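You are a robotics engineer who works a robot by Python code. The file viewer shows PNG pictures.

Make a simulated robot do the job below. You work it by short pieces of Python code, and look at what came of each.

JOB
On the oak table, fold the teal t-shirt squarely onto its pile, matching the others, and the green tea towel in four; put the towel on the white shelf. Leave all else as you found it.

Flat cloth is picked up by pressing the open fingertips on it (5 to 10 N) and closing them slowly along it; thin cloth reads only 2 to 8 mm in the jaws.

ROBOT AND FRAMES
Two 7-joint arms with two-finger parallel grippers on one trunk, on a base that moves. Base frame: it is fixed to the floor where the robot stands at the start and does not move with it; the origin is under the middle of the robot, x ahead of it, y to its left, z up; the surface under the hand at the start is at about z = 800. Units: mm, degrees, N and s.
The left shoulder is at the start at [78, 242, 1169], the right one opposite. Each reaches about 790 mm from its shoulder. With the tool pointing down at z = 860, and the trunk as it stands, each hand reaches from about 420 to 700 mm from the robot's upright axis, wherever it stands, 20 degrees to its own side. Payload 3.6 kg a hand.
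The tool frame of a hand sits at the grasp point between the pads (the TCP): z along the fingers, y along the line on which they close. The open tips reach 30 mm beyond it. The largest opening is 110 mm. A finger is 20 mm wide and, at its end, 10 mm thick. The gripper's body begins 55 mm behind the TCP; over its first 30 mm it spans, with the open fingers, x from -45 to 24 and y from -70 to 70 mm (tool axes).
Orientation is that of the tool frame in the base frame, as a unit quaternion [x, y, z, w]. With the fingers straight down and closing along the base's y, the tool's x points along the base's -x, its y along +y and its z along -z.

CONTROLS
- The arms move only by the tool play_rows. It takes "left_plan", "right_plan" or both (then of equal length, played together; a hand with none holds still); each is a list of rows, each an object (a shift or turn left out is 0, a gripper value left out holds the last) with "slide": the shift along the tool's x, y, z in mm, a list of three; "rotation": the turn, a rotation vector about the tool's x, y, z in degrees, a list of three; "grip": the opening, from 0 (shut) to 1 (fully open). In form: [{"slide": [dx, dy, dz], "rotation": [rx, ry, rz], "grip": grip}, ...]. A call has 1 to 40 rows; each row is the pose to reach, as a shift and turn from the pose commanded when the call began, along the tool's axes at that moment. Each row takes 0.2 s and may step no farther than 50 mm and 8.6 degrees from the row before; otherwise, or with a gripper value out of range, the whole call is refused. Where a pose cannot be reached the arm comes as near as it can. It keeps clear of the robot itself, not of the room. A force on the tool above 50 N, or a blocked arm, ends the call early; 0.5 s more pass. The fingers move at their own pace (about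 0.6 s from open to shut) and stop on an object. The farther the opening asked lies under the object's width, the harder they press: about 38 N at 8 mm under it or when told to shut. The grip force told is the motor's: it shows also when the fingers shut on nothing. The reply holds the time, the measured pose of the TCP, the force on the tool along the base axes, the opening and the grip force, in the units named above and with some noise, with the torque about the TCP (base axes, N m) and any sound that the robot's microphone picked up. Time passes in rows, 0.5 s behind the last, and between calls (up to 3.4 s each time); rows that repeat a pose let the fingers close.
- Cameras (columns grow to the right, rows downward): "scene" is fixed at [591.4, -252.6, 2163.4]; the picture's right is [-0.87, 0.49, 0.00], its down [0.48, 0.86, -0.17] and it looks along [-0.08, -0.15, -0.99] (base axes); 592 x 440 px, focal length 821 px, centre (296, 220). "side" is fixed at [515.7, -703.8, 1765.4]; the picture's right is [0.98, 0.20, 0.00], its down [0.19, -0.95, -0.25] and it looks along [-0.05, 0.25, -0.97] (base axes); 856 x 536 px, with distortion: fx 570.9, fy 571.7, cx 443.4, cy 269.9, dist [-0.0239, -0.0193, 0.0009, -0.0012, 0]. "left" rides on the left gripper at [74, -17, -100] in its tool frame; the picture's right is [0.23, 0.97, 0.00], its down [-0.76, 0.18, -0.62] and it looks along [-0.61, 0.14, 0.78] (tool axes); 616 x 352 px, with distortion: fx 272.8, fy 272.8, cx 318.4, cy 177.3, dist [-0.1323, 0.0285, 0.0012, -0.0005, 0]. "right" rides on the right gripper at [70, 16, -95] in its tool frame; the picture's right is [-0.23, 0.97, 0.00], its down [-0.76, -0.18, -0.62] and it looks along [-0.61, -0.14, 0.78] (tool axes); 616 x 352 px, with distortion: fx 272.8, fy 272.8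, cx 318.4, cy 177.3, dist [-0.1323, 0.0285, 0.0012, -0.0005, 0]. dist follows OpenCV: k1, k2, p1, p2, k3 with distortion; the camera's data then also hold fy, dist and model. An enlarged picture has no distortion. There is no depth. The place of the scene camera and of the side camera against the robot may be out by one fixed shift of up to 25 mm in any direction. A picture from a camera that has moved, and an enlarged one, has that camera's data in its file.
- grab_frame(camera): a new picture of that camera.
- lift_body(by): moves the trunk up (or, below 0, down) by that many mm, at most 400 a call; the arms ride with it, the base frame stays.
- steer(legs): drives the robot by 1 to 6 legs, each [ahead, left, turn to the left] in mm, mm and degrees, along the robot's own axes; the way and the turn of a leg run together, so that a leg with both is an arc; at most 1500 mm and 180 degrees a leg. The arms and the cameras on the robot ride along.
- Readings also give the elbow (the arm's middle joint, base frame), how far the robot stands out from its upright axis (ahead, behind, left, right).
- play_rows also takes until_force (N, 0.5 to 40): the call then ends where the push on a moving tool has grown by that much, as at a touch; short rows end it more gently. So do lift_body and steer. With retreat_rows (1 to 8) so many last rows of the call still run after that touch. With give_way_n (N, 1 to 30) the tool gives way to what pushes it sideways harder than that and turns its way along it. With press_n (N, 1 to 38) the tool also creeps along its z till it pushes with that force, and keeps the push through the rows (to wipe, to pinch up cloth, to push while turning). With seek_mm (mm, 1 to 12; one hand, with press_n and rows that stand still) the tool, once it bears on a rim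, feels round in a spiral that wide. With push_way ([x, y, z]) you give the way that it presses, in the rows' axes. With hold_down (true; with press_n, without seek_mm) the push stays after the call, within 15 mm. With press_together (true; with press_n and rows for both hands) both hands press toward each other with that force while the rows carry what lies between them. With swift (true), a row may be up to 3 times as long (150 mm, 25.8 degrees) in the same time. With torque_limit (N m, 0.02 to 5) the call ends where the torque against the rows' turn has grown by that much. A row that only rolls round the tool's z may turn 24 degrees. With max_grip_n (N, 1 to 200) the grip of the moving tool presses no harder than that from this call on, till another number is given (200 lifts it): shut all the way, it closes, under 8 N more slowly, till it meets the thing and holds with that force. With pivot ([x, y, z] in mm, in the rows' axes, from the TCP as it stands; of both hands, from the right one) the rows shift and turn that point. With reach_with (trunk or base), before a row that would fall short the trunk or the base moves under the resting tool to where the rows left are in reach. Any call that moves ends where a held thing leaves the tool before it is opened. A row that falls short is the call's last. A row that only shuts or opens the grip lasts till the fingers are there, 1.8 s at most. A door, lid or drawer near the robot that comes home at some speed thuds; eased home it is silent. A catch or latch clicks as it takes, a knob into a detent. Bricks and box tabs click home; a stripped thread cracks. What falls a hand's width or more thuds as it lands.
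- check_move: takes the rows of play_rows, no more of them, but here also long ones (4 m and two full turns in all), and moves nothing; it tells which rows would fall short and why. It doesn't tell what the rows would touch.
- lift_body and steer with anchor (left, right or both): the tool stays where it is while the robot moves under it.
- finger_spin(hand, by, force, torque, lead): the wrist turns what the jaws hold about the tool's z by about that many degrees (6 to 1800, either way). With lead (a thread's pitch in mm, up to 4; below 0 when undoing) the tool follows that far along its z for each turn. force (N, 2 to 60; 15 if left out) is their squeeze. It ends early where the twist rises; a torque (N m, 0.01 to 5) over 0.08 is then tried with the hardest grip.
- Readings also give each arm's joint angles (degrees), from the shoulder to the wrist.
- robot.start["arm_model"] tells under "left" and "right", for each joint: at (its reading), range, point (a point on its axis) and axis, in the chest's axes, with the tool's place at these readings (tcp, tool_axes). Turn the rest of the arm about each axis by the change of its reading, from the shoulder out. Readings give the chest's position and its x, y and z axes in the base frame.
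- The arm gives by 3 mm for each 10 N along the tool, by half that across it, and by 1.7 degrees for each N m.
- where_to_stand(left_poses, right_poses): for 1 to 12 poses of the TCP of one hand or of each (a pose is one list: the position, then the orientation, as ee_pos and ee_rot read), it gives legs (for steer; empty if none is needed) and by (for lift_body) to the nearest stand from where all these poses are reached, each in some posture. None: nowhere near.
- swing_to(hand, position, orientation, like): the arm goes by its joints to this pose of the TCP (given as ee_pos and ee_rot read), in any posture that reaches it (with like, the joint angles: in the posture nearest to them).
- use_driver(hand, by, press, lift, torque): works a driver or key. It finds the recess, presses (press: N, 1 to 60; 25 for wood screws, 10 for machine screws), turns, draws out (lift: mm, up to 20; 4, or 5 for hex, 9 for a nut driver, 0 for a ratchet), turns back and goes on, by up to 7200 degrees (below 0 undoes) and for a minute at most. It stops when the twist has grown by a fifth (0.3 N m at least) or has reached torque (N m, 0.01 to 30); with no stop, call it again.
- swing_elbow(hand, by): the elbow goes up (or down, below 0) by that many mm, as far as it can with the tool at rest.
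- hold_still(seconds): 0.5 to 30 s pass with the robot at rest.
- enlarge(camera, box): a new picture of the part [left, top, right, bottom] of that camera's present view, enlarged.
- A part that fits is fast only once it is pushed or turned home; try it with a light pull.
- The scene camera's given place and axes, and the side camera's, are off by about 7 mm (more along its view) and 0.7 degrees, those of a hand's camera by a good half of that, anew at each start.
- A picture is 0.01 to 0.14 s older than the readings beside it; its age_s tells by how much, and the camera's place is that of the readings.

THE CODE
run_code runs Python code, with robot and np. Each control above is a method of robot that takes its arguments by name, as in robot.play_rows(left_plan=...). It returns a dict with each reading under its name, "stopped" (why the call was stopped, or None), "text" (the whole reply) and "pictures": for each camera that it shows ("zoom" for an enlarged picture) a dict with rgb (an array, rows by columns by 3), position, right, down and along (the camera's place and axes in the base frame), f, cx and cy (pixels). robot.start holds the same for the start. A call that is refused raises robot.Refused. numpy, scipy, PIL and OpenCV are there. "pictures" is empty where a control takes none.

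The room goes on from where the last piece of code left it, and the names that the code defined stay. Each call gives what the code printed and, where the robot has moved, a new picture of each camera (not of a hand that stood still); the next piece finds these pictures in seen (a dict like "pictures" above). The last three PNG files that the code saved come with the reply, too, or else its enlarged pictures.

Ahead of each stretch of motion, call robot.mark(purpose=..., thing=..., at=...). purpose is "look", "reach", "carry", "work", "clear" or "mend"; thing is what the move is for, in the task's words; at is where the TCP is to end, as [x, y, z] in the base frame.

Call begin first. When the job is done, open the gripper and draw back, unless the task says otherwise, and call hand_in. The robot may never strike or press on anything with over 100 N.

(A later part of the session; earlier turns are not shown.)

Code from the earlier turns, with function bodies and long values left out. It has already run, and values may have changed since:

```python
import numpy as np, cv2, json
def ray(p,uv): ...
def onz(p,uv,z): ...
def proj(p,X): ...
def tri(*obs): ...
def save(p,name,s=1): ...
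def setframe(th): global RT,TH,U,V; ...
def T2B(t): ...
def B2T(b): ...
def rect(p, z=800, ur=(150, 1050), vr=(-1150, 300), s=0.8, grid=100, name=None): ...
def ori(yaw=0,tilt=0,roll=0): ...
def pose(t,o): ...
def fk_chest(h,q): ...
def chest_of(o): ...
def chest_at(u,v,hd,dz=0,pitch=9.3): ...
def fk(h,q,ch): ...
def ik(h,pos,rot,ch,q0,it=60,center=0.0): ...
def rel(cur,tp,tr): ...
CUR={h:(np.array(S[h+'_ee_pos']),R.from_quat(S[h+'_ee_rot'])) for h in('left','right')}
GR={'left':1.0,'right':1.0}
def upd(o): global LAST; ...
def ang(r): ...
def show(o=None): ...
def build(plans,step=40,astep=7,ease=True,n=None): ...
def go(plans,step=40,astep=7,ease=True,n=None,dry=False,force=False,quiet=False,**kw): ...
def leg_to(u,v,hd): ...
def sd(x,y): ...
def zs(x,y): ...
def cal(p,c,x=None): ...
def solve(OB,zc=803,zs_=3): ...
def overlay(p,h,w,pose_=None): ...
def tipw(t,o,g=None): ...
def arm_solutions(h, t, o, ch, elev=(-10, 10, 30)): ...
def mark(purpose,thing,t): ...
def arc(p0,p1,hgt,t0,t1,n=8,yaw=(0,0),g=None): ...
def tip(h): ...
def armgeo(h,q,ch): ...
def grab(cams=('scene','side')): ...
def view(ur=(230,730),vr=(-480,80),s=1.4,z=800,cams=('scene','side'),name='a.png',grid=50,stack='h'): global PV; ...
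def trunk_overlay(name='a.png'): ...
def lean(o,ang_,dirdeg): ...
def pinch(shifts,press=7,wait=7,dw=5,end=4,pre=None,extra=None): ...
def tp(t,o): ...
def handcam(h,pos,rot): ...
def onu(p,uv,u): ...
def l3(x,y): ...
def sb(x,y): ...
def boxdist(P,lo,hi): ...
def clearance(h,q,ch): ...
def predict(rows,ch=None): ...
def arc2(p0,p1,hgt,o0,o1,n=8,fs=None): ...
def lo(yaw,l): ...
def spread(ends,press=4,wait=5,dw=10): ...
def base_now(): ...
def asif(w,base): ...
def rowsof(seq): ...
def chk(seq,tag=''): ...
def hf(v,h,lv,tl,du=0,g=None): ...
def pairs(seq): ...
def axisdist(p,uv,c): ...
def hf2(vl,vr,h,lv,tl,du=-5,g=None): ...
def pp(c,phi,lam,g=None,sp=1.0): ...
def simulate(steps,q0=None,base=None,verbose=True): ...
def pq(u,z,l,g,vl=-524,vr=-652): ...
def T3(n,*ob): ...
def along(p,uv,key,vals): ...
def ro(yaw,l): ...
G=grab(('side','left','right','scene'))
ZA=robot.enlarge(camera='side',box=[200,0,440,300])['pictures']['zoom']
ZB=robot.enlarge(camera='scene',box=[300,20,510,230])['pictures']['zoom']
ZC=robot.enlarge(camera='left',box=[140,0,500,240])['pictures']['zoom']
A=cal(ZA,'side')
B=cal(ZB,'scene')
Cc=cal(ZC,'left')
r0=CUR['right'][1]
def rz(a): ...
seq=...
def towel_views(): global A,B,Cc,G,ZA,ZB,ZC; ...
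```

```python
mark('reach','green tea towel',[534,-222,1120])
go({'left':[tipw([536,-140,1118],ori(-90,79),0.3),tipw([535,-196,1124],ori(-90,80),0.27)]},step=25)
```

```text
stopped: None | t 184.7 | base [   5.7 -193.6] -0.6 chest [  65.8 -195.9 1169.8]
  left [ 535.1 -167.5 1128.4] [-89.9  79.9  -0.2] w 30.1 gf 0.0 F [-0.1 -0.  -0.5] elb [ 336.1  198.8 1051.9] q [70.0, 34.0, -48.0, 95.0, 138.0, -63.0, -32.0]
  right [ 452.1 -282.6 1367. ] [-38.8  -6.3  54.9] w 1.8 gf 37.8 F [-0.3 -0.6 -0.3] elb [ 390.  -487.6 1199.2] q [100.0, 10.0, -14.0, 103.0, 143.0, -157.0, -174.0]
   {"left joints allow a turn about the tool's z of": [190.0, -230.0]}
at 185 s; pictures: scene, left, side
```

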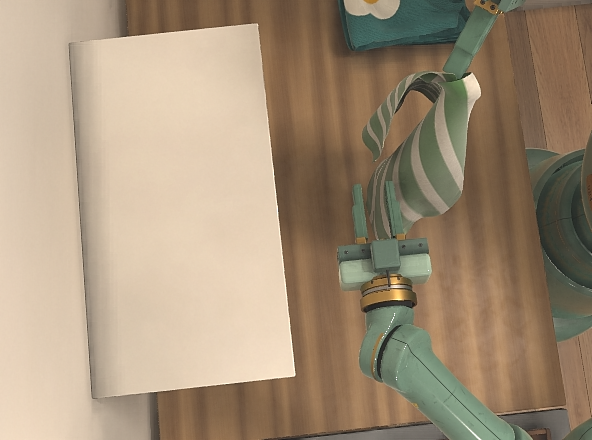

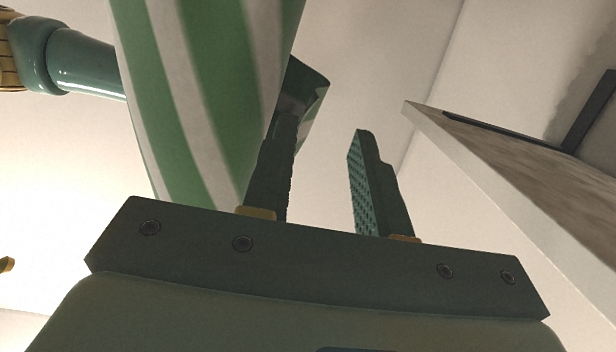

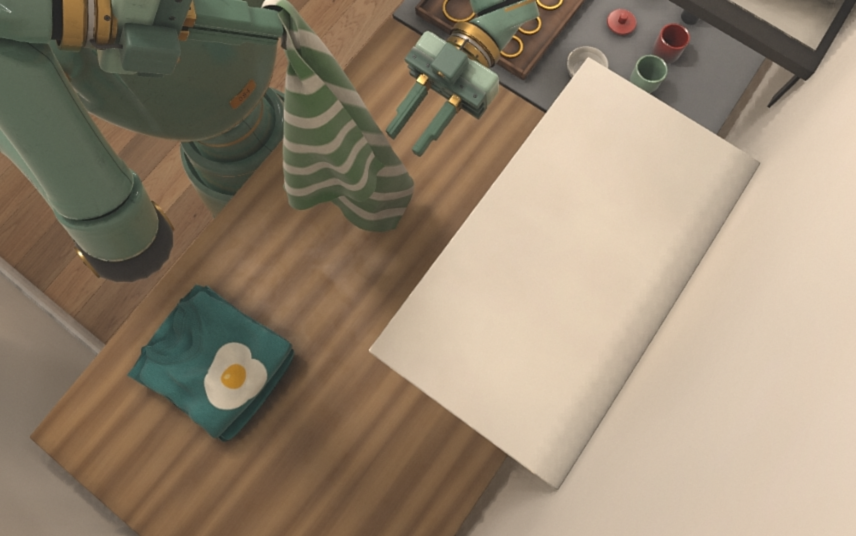

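```python
G=grab(('side','left','right','scene'))
ZA=robot.enlarge(camera='side',box=[320,90,440,210])['pictures']['zoom'];ZB=robot.enlarge(camera='scene',box=[330,110,430,210])['pictures']['zoom'];ZC=robot.enlarge(camera='left',box=[220,40,420,200])['pictures']['zoom']
save(ZA,'a.png');save(ZB,'b.png',1.5);save(ZC,'c.png',1.5);A=cal(ZA,'side');B=cal(ZB,'scene');Cc=cal(ZC,'left')
```

```text
at 185 s; pictures: a.png, b.png, c.png
```

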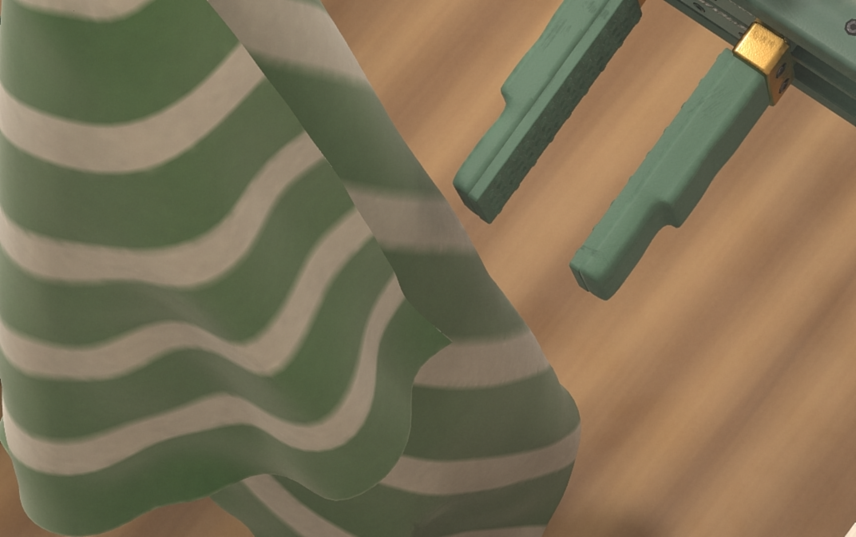

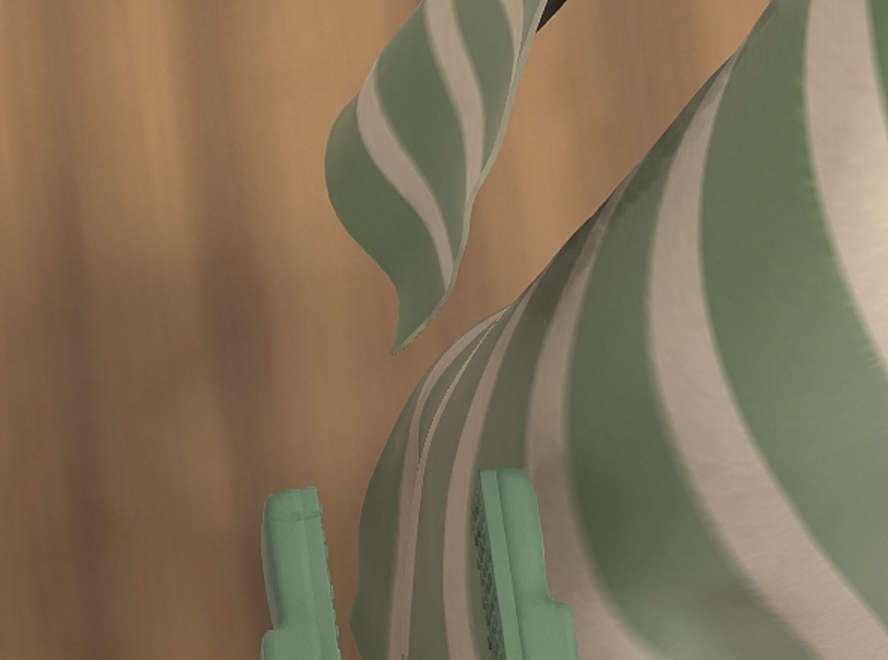

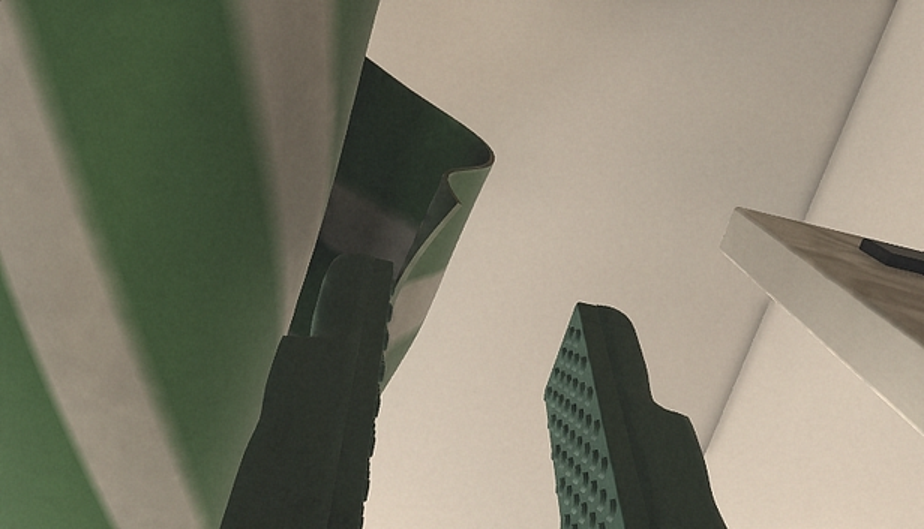

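```python
xb=T3('B',(A,(452,342)),(B,(392/1.5,355/1.5)),(Cc,(460/1.5,203/1.5)))
xf=T3('tips',(A,(533,243)),(B,(398/1.5,492/1.5)));print(tip('left'))
go({'left':[tipw([532,-254,1113],ori(-90,80))]},step=20)
G=grab(('side','left','right','scene'))
ZB=robot.enlarge(camera='scene',box=[330,100,430,200]);ZC=robot.enlarge(camera='left',box=[220,40,420,220]);ZA=robot.enlarge(camera='side',box=[320,90,440,210])
```

```text
B [ 534.6 -227.9 1107.5] [3.0, 1.6, 3.1] dist from A 254
tips [ 539.4 -195.9 1117.3] [1.2, 1.2] dist from A 253
[ 535.  -197.1 1123.1]
stopped: None | t 185.8 | base [   5.8 -193.7] -0.6 chest [  65.4 -195.8 1170.8]
  left [ 532.1 -223.8 1119. ] [-89.9  79.9  -0.2] w 30.1 gf 0.0 F [-0.2 -0.1 -0.3] elb [ 351.3  165.2 1049. ] q [72.0, 27.0, -52.0, 94.0, 131.0, -57.0, -31.0]
  right [ 452.2 -282.5 1366.8] [-38.8  -6.3  54.9] w 1.8 gf 38.5 F [-0.1 -0.7  0. ] elb [ 389.9 -487.6 1197.9] q [100.0, 10.0, -14.0, 103.0, 143.0, -157.0, -174.0]
   {"left joints allow a turn about the tool's z of": [160.0, -230.0]}
at 187 s; pictures: scene, left, side, 422_zoom.png, 423_zoom.png, 424_zoom.png
```

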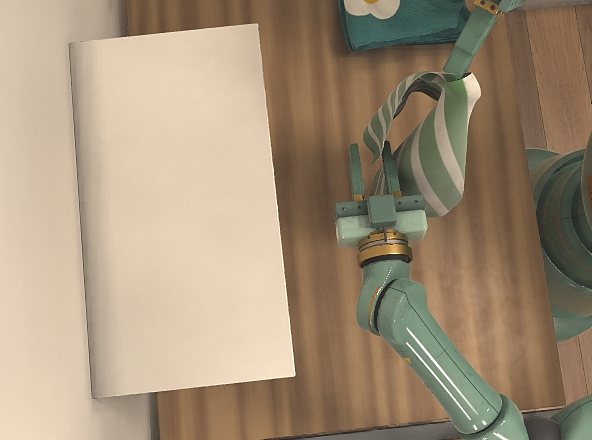

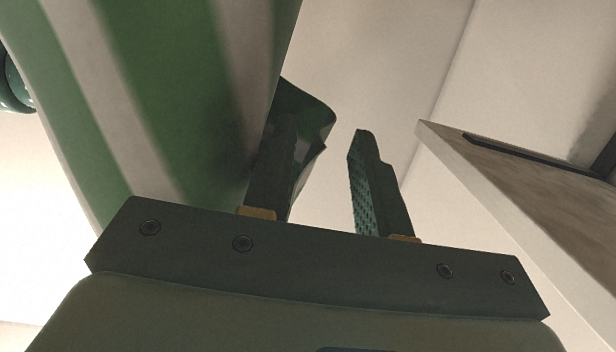

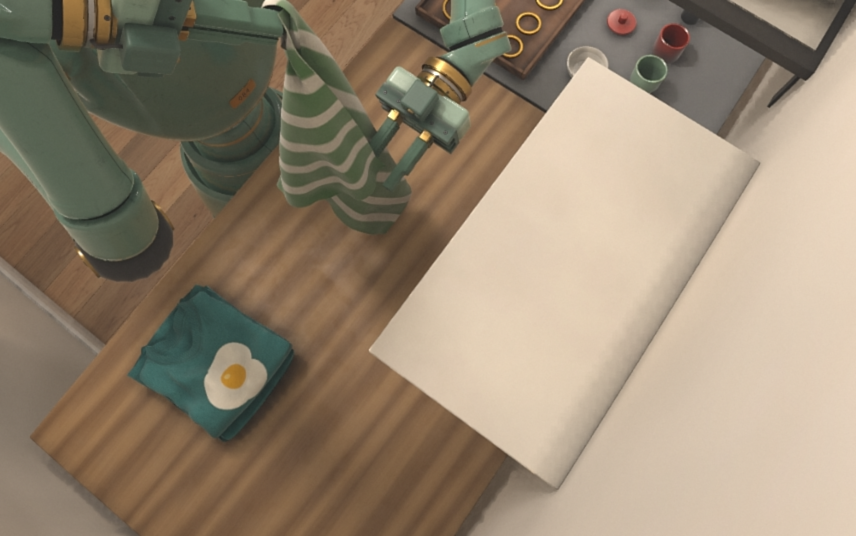

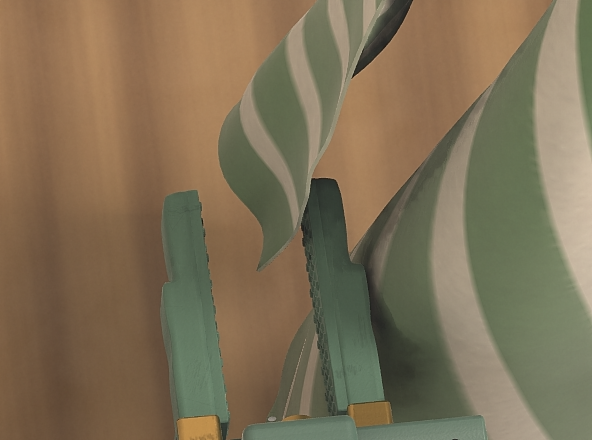

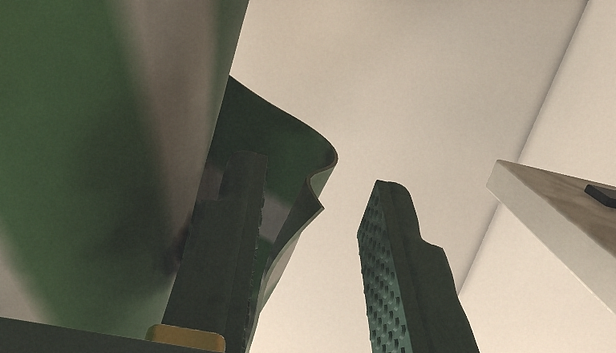

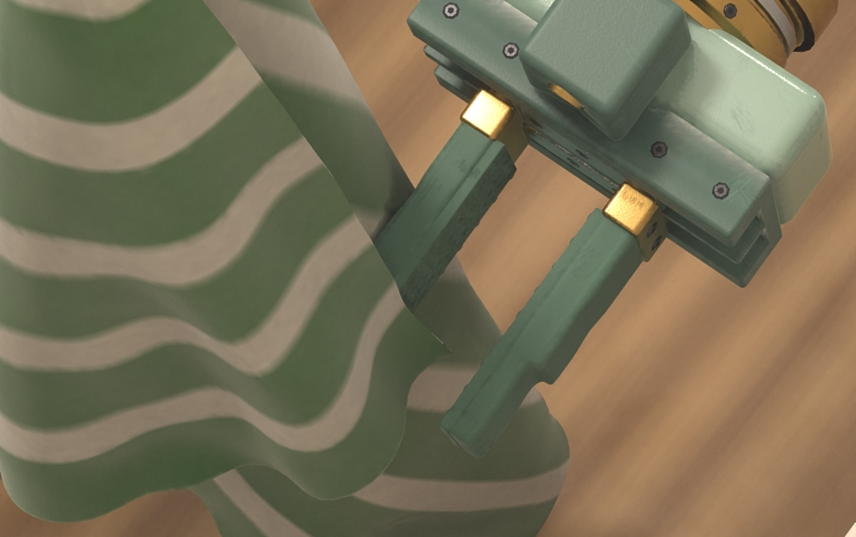

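```python
show()
print(CUR)
print(GR)
```

```text
stopped: None | t 185.8 | base [   5.8 -193.7] -0.6 chest [  65.4 -195.8 1170.8]
  left [ 532.1 -223.8 1119. ] [-89.9  79.9  -0.2] w 30.1 gf 0.0 F [-0.2 -0.1 -0.3] elb [ 351.3  165.2 1049. ] q [72.0, 27.0, -52.0, 94.0, 131.0, -57.0, -31.0]
  right [ 452.2 -282.5 1366.8] [-38.8  -6.3  54.9] w 1.8 gf 38.5 F [-0.1 -0.7  0. ] elb [ 389.9 -487.6 1197.9] q [100.0, 10.0, -14.0, 103.0, 143.0, -157.0, -174.0]
   {"left joints allow a turn about the tool's z of": [160.0, -230.0], "right joints allow a turn about the tool's z of": [360.0, 0.0], 'left_mean force': [-0.18, 0.07, 0.33], 'right_mean force': [-1.02, 0.82, 6.32]}
{'left': (array([ 395.1, -420.9, 1119. ]), Rotation.from_matrix(array([[ 0.1,  0.9, -0.4],
                            [ 0.2, -0.4, -0.9],
                            [-1. , -0. , -0.2]]))), 'right': (array([ 298.2, -442. , 1366.8]), Rotation.from_matrix(array([[-0.5,  0.6,  0.7],
                            [ 0.9,  0.2,  0.4],
                            [ 0.1,  0.8, -0.6]])))}
{'left': 0.27, 'right': 0}
at 187 s; pictures: none, as the robot has not moved
```

```python
towel_views()
```

```text
at 188 s; pictures: a.png, b.png, c.png
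```

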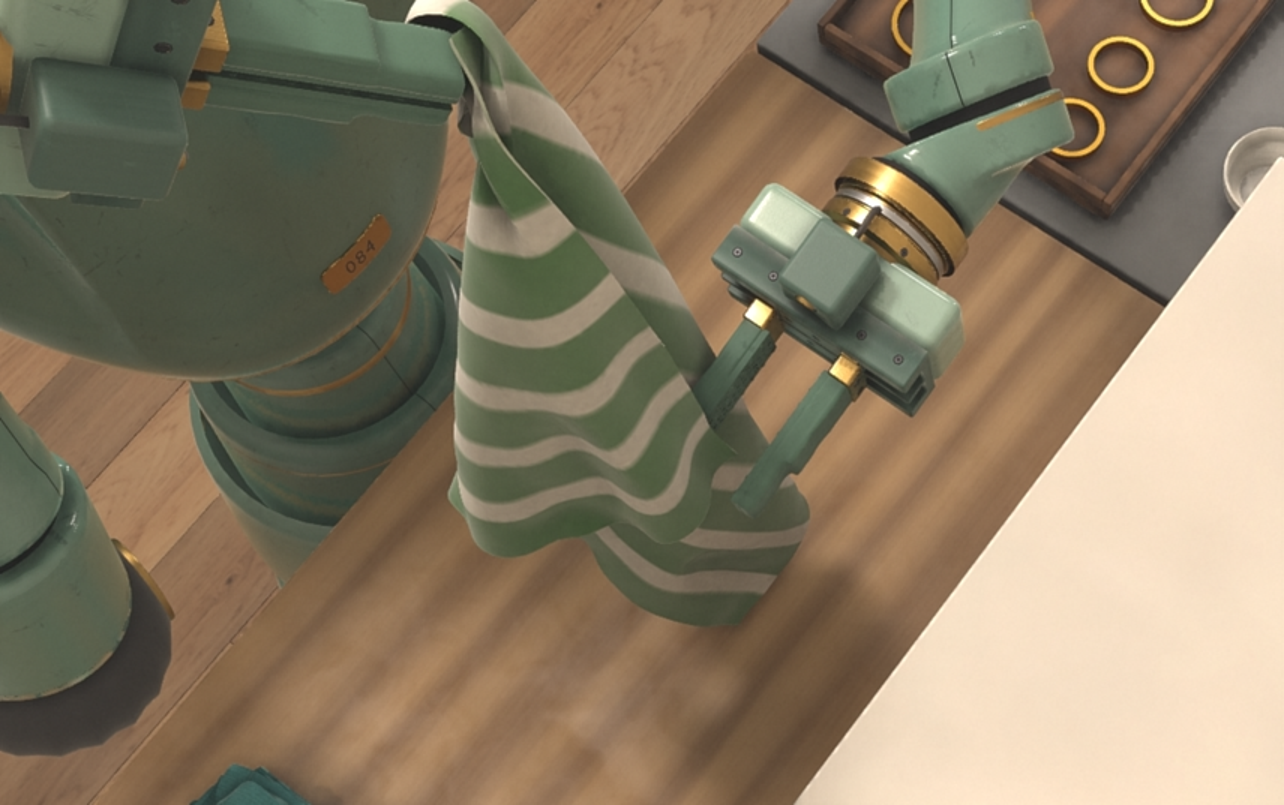

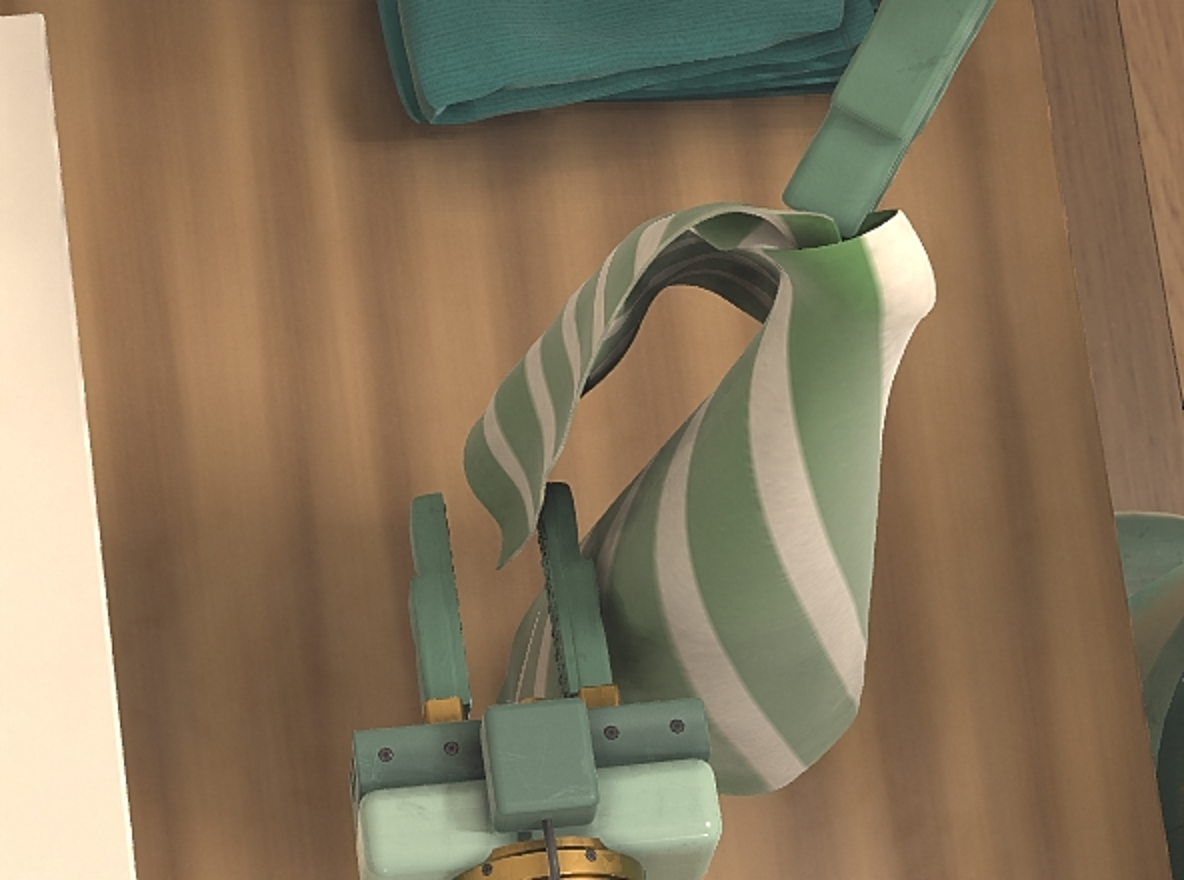

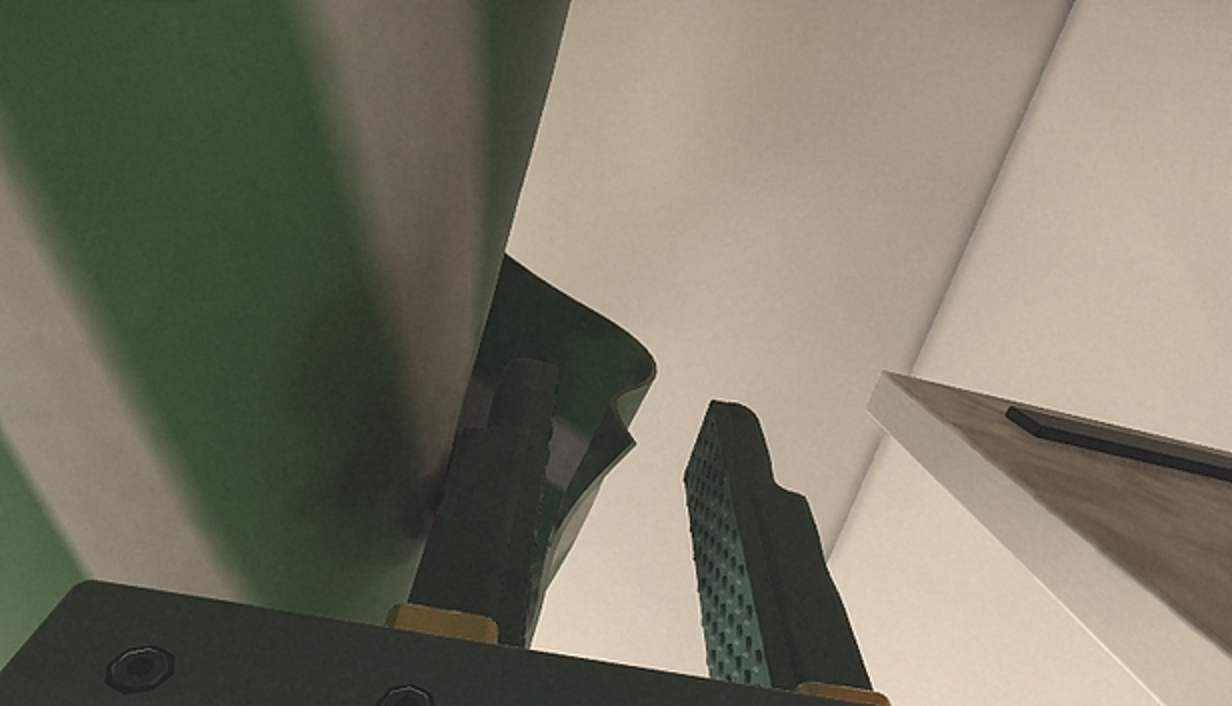

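```python
try:
    T3('B',(B,250,284),(Cc,317.5,220))
except Exception as e: print(e)
p=B2T(CUR['left'][0])+[0,0,4]
mark('reach','green tea towel, second corner',p)
r0=rel(CUR['left'],T2B(p),CUR['left'][1])
rows=[dict(r0,grip=g) for g in (0.18,0.1,0,0,0)]
o=upd(robot.play_rows(left_plan=rows));GR['left']=0;show(o)
towel_views()
```

```text
too many values to unpack (expected 2)
stopped: None | t 189.5 | base [   5.8 -193.7] -0.6 chest [  65.3 -195.9 1170.8]
  left [ 531.9 -223.9 1122.2] [-89.9  79.9  -0.2] w 1.9 gf 37.9 F [-0.3 -0.3 -0.5] elb [ 352.7  164.5 1051.1] q [72.0, 27.0, -52.0, 94.0, 131.0, -57.0, -30.0]
  right [ 452.1 -282.6 1366.9] [-38.8  -6.3  54.9] w 1.8 gf 38.1 F [ 0.1 -0.9 -0.1] elb [ 389.1 -487.9 1198.2] q [100.0, 10.0, -14.0, 103.0, 143.0, -157.0, -174.0]
   {'left_mean force': [-0.25, -0.1, -0.46], 'right_mean force': [-0.34, -0.66, -0.09], "left joints allow a turn about the tool's z of": [160.0, -230.0]}
at 191 s; pictures: scene, left, side, a.png, b.png, c.png
```

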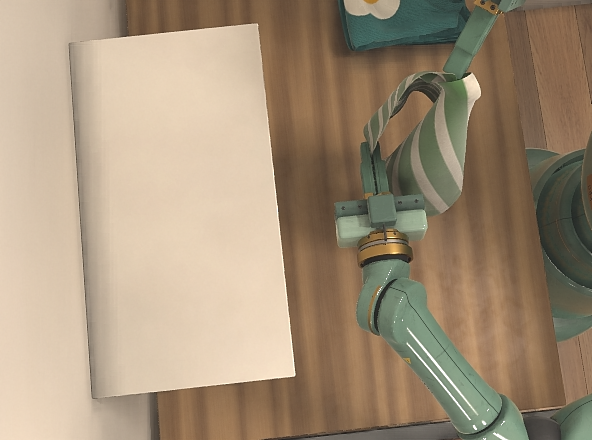

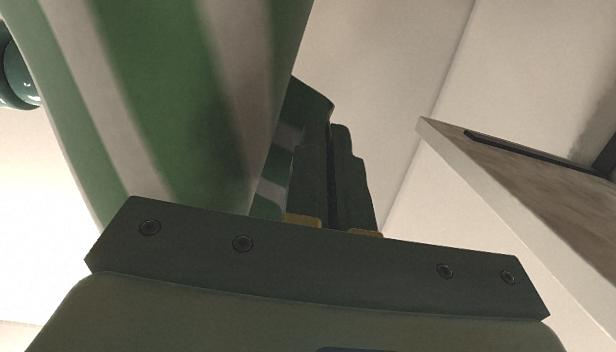

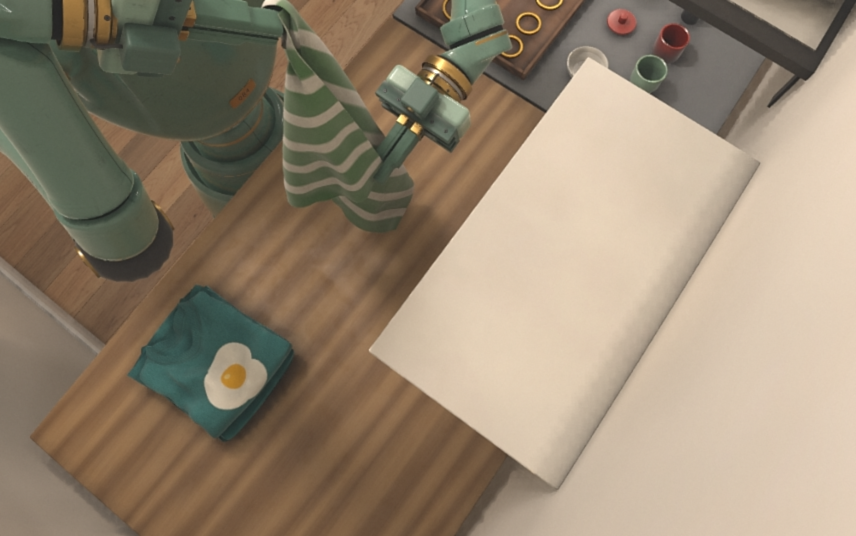

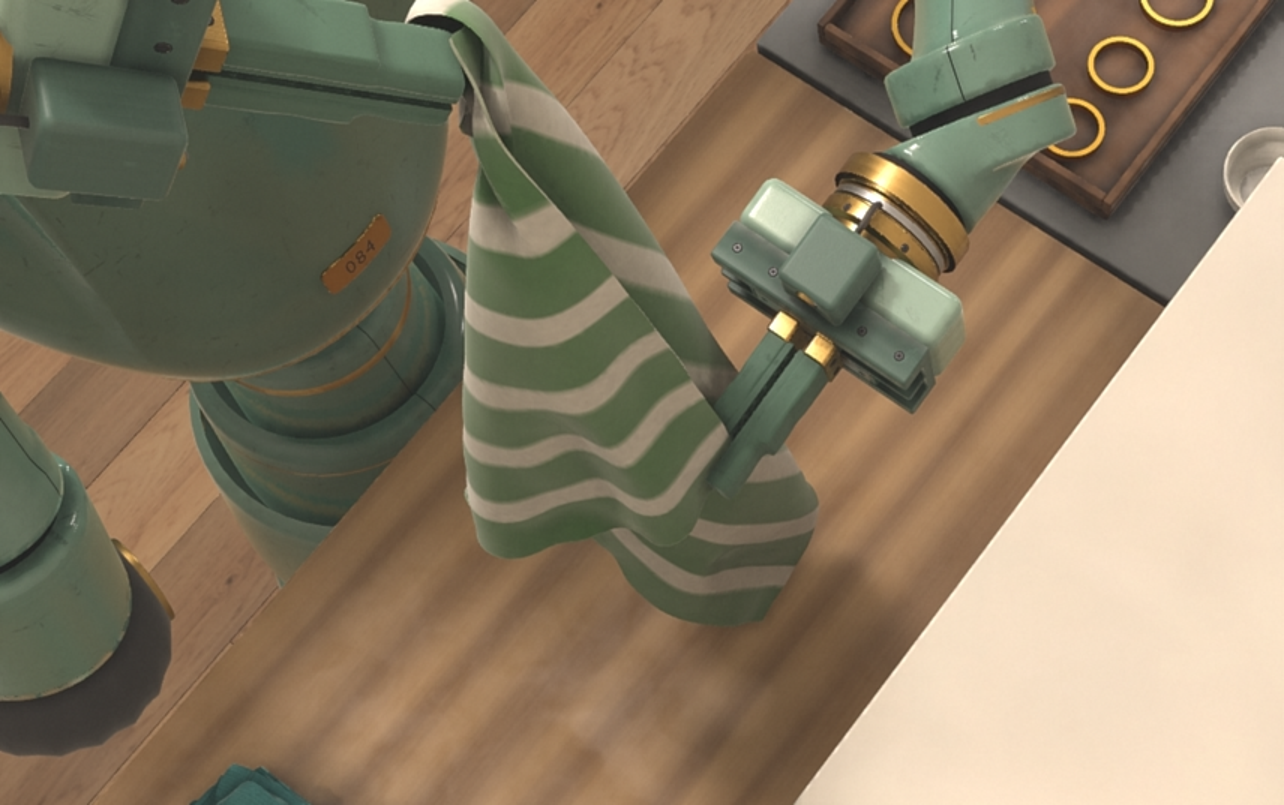

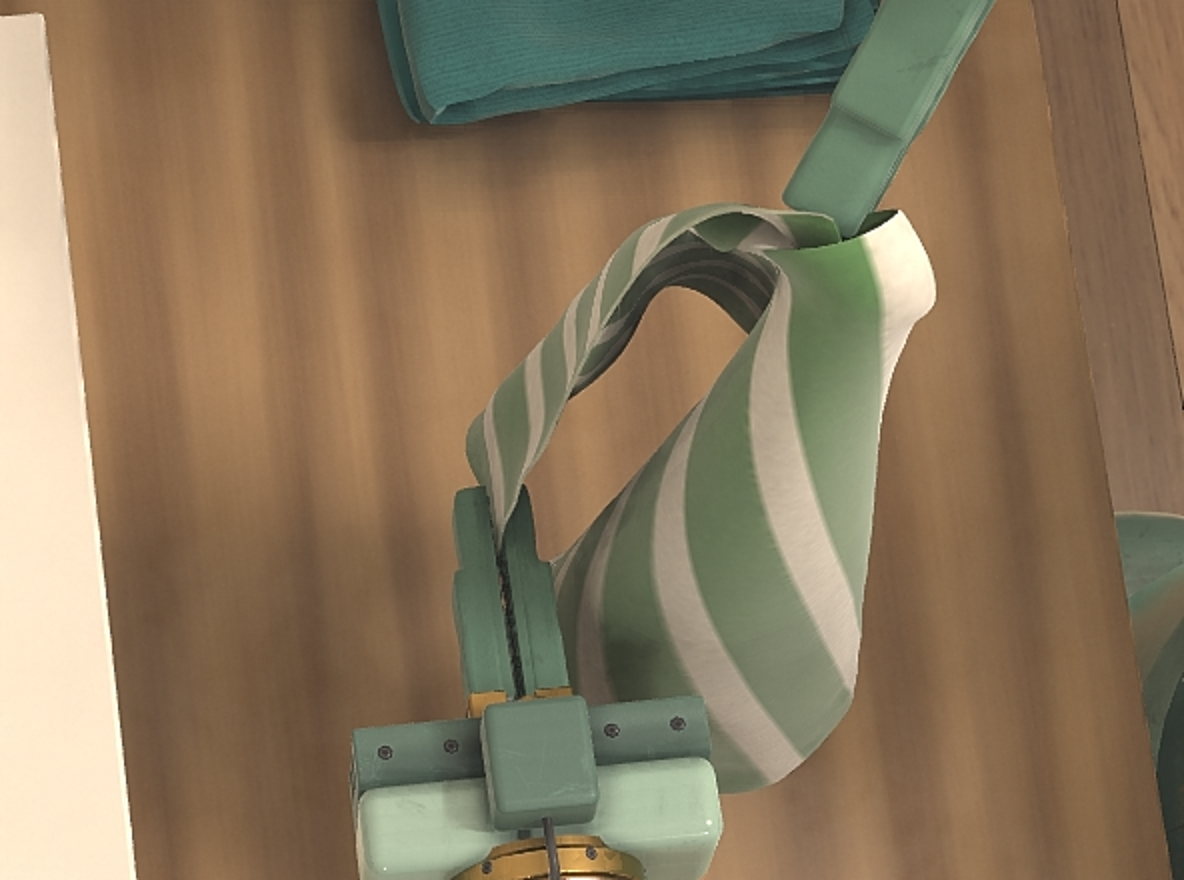

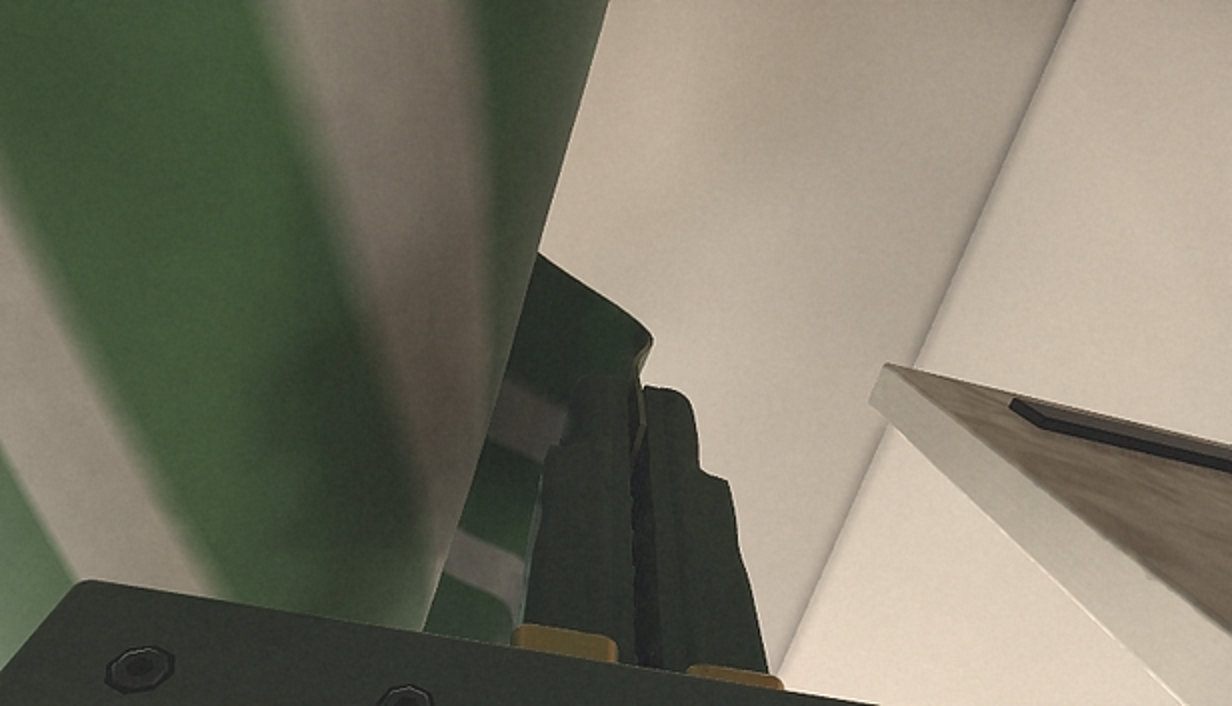

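```python
Z=robot.enlarge(camera='right',box=[180,60,500,260])['pictures']['zoom'];save(Z,'a.png',2)
Z=robot.enlarge(camera='side',box=[230,0,350,80])['pictures']['zoom'];save(Z,'b.png',1.2)
for h in CUR: print(h,'x',B2T(CUR[h][1].apply([1,0,0])*100),'y',B2T(CUR[h][1].apply([0,1,0])*100),'z',B2T(CUR[h][1].apply([0,0,1])*100),tip(h))
```

```text
left x [ -0.   17.5 -98.5] y [100.   -0.2  -0.1] z [ -0.2 -98.5 -17.5] [ 531.8 -253.5 1116.9]
right x [-77.5  62.3  11. ] y [43.  39.2 81.3] z [ 46.3  67.7 -57.2] [ 466.  -262.3 1349.7]
at 191 s; pictures: a.png, b.png
```

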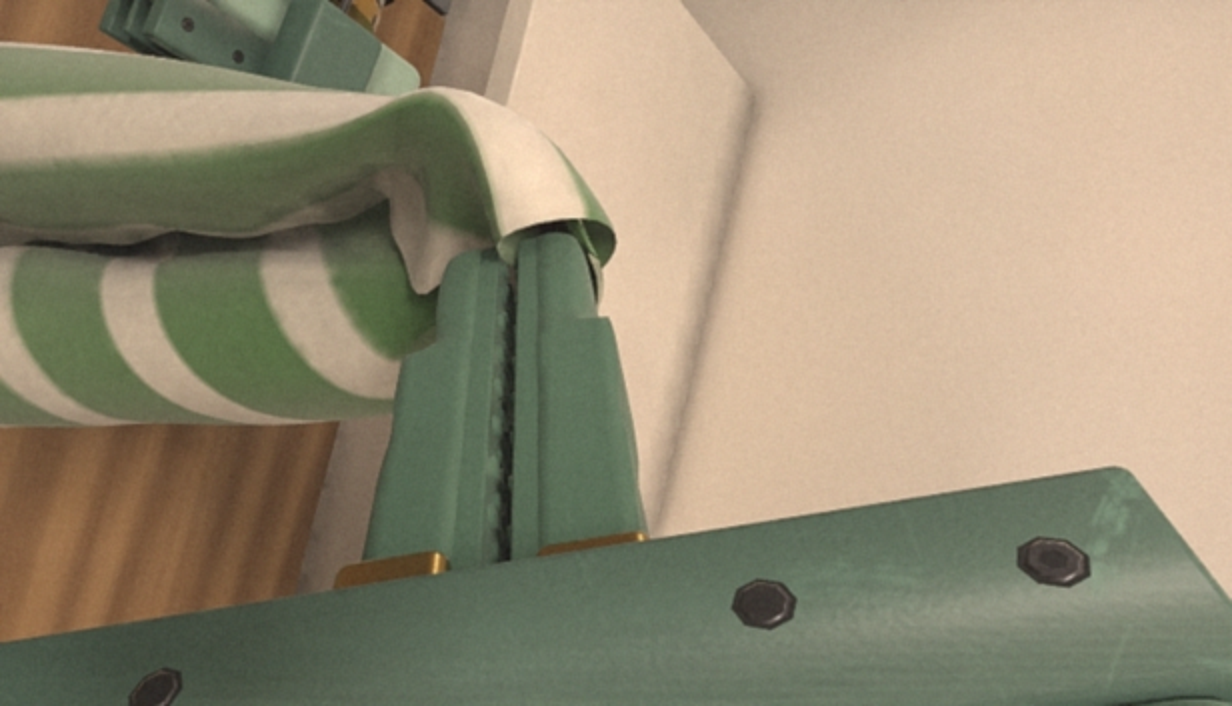

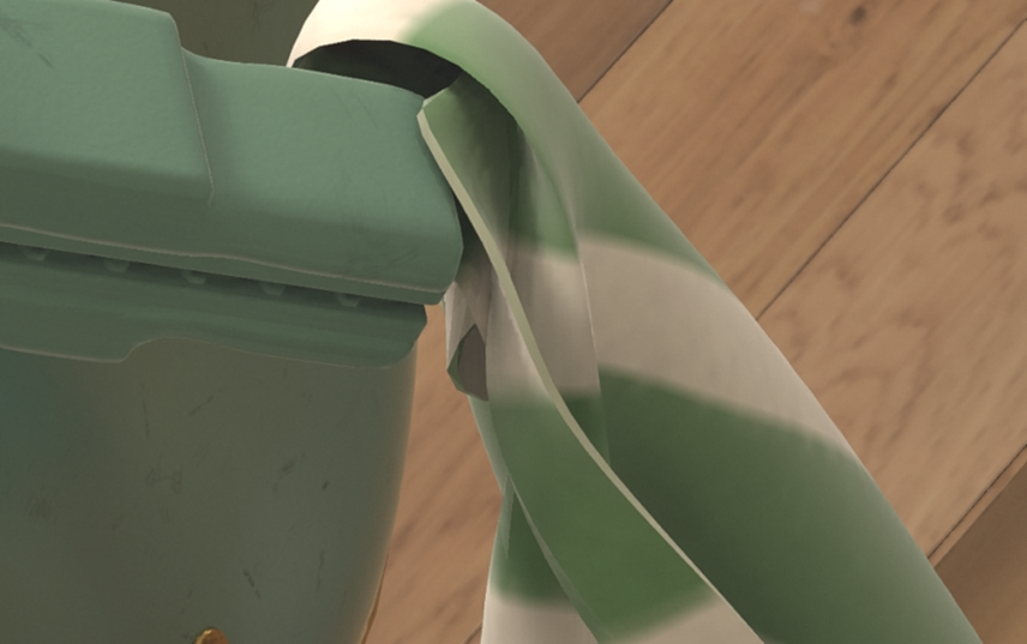

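```python
def lo(l,t=0,yaw=-90): return lean(ori(yaw,t),l,180)
seq=[(tipw((545,-195,1140),lo(8,68)),tipw((462,-282,1342),rz(36)*ro(262,54))),
     (tipw((525,-115,1205),lo(25,38)),tipw((455,-305,1322),rz(14)*ro(260,52))),
     (tipw((450,-60,1295),lo(45,12)),tipw((450,-325,1295),ro(256,48)))]
for l,r in seq:
    a=l[0]+B2T(l[1].apply([0,0,30]));b=r[0]+B2T(r[1].apply([0,0,30]));print(np.linalg.norm(a-b))
rows=go(pairs(seq),step=30,astep=6,dry=True);predict(rows)
```

```text
235.07871022276774
233.8567937862828
265.0
check: 16 rows; every row is in reach
left min clearance (mm,row) {'shelf': (48, 3), 'table': (203, 1), 'wall': (296, 4)} end elbow [ 273.   245.7 1322.1] q [137.0, 45.0, -72.0, 119.0, 132.0, -113.0, 21.0] err 0.1
right min clearance (mm,row) {'shelf': (231, 1), 'table': (326, 1), 'wall': (226, 16)} end elbow [ 315.9 -583.7 1315.8] q [129.0, 32.0, -62.0, 118.0, 143.0, -147.0, -116.0] err 0.0
at 191 s; pictures: scene, side
```

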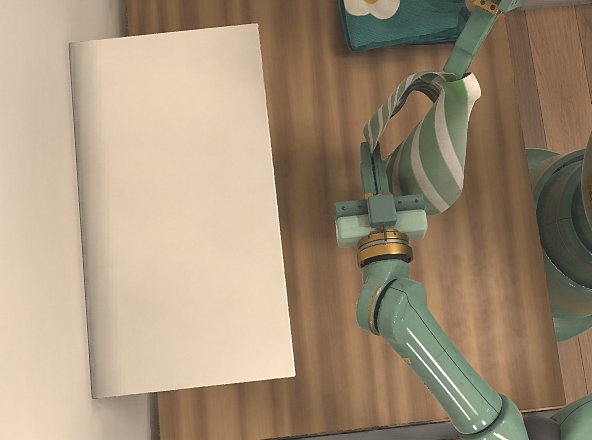

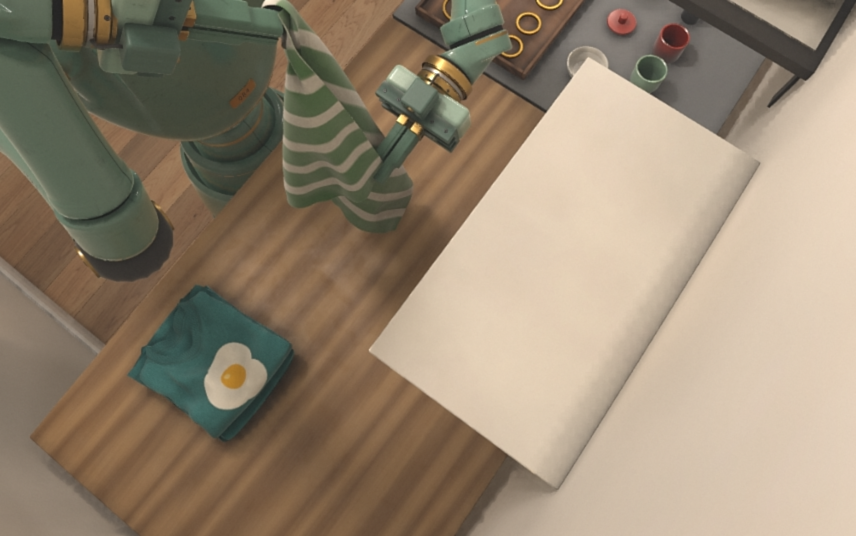

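```python
mark('work','green tea towel, spread it out',seq[-1][0][0])
o=go(pairs(seq),step=30,astep=6)
```

```text
stopped: None | t 194.7 | base [   5.8 -193.7] -0.6 chest [  65.2 -195.9 1170.6]
  left [ 427.5  -53.5 1314.9] [-98.4   8.3  46. ] w 1.9 gf 37.5 F [-0.7 -0.2 -0.3] elb [ 272.4  245.9 1321.1] q [137.0, 45.0, -72.0, 120.0, 132.0, -114.0, 22.0]
  right [ 427.6 -325.  1315.3] [-99.5 -10.3  47.3] w 1.8 gf 37.7 F [ 0.2 -0.7  0.4] elb [ 302.2 -590.2 1329.9] q [133.0, 34.0, -67.0, 118.0, 139.0, -139.0, -122.0]
   {"left joints allow a turn about the tool's z of": [230.0, -170.0], "right joints allow a turn about the tool's z of": [320.0, -70.0]}
at 195 s; pictures: scene, right, left, side
```

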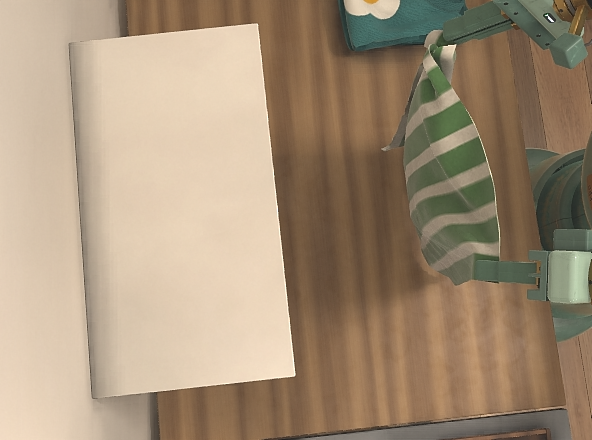

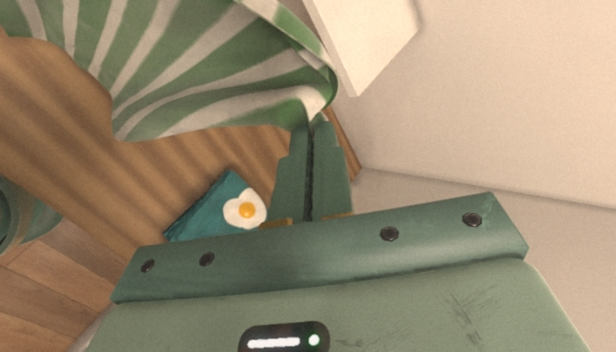

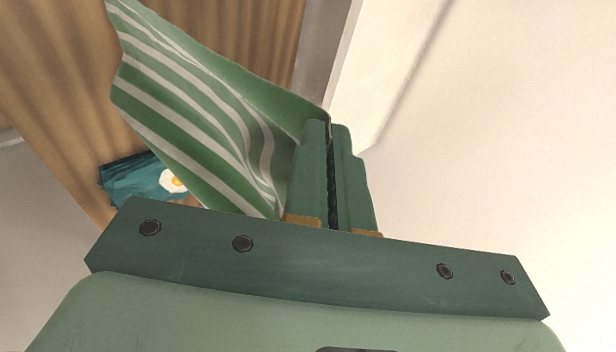

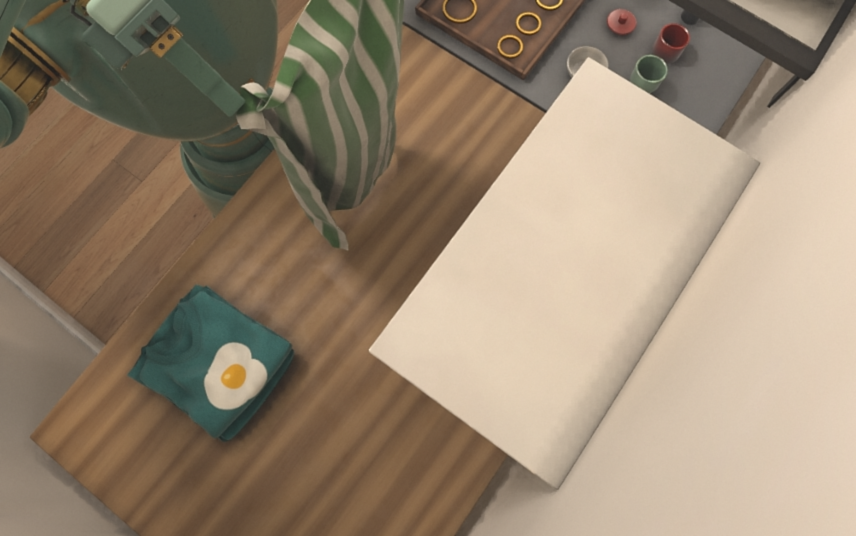

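```python
G=grab(('side','left','right','scene'))
ZA=robot.enlarge(camera='side',box=[180,0,480,280])['pictures']['zoom'];ZB=robot.enlarge(camera='scene',box=[300,0,592,320])['pictures']['zoom'];ZC=robot.enlarge(camera='right',box=[0,0,400,240])['pictures']['zoom']
save(ZA,'a.png',1.7);save(ZB,'b.png',2);save(ZC,'c.png',2);A=cal(ZA,'side');B=cal(ZB,'scene');Cc=cal(ZC,'right')
```

```text
at 198 s; pictures: a.png, b.png, c.png
```

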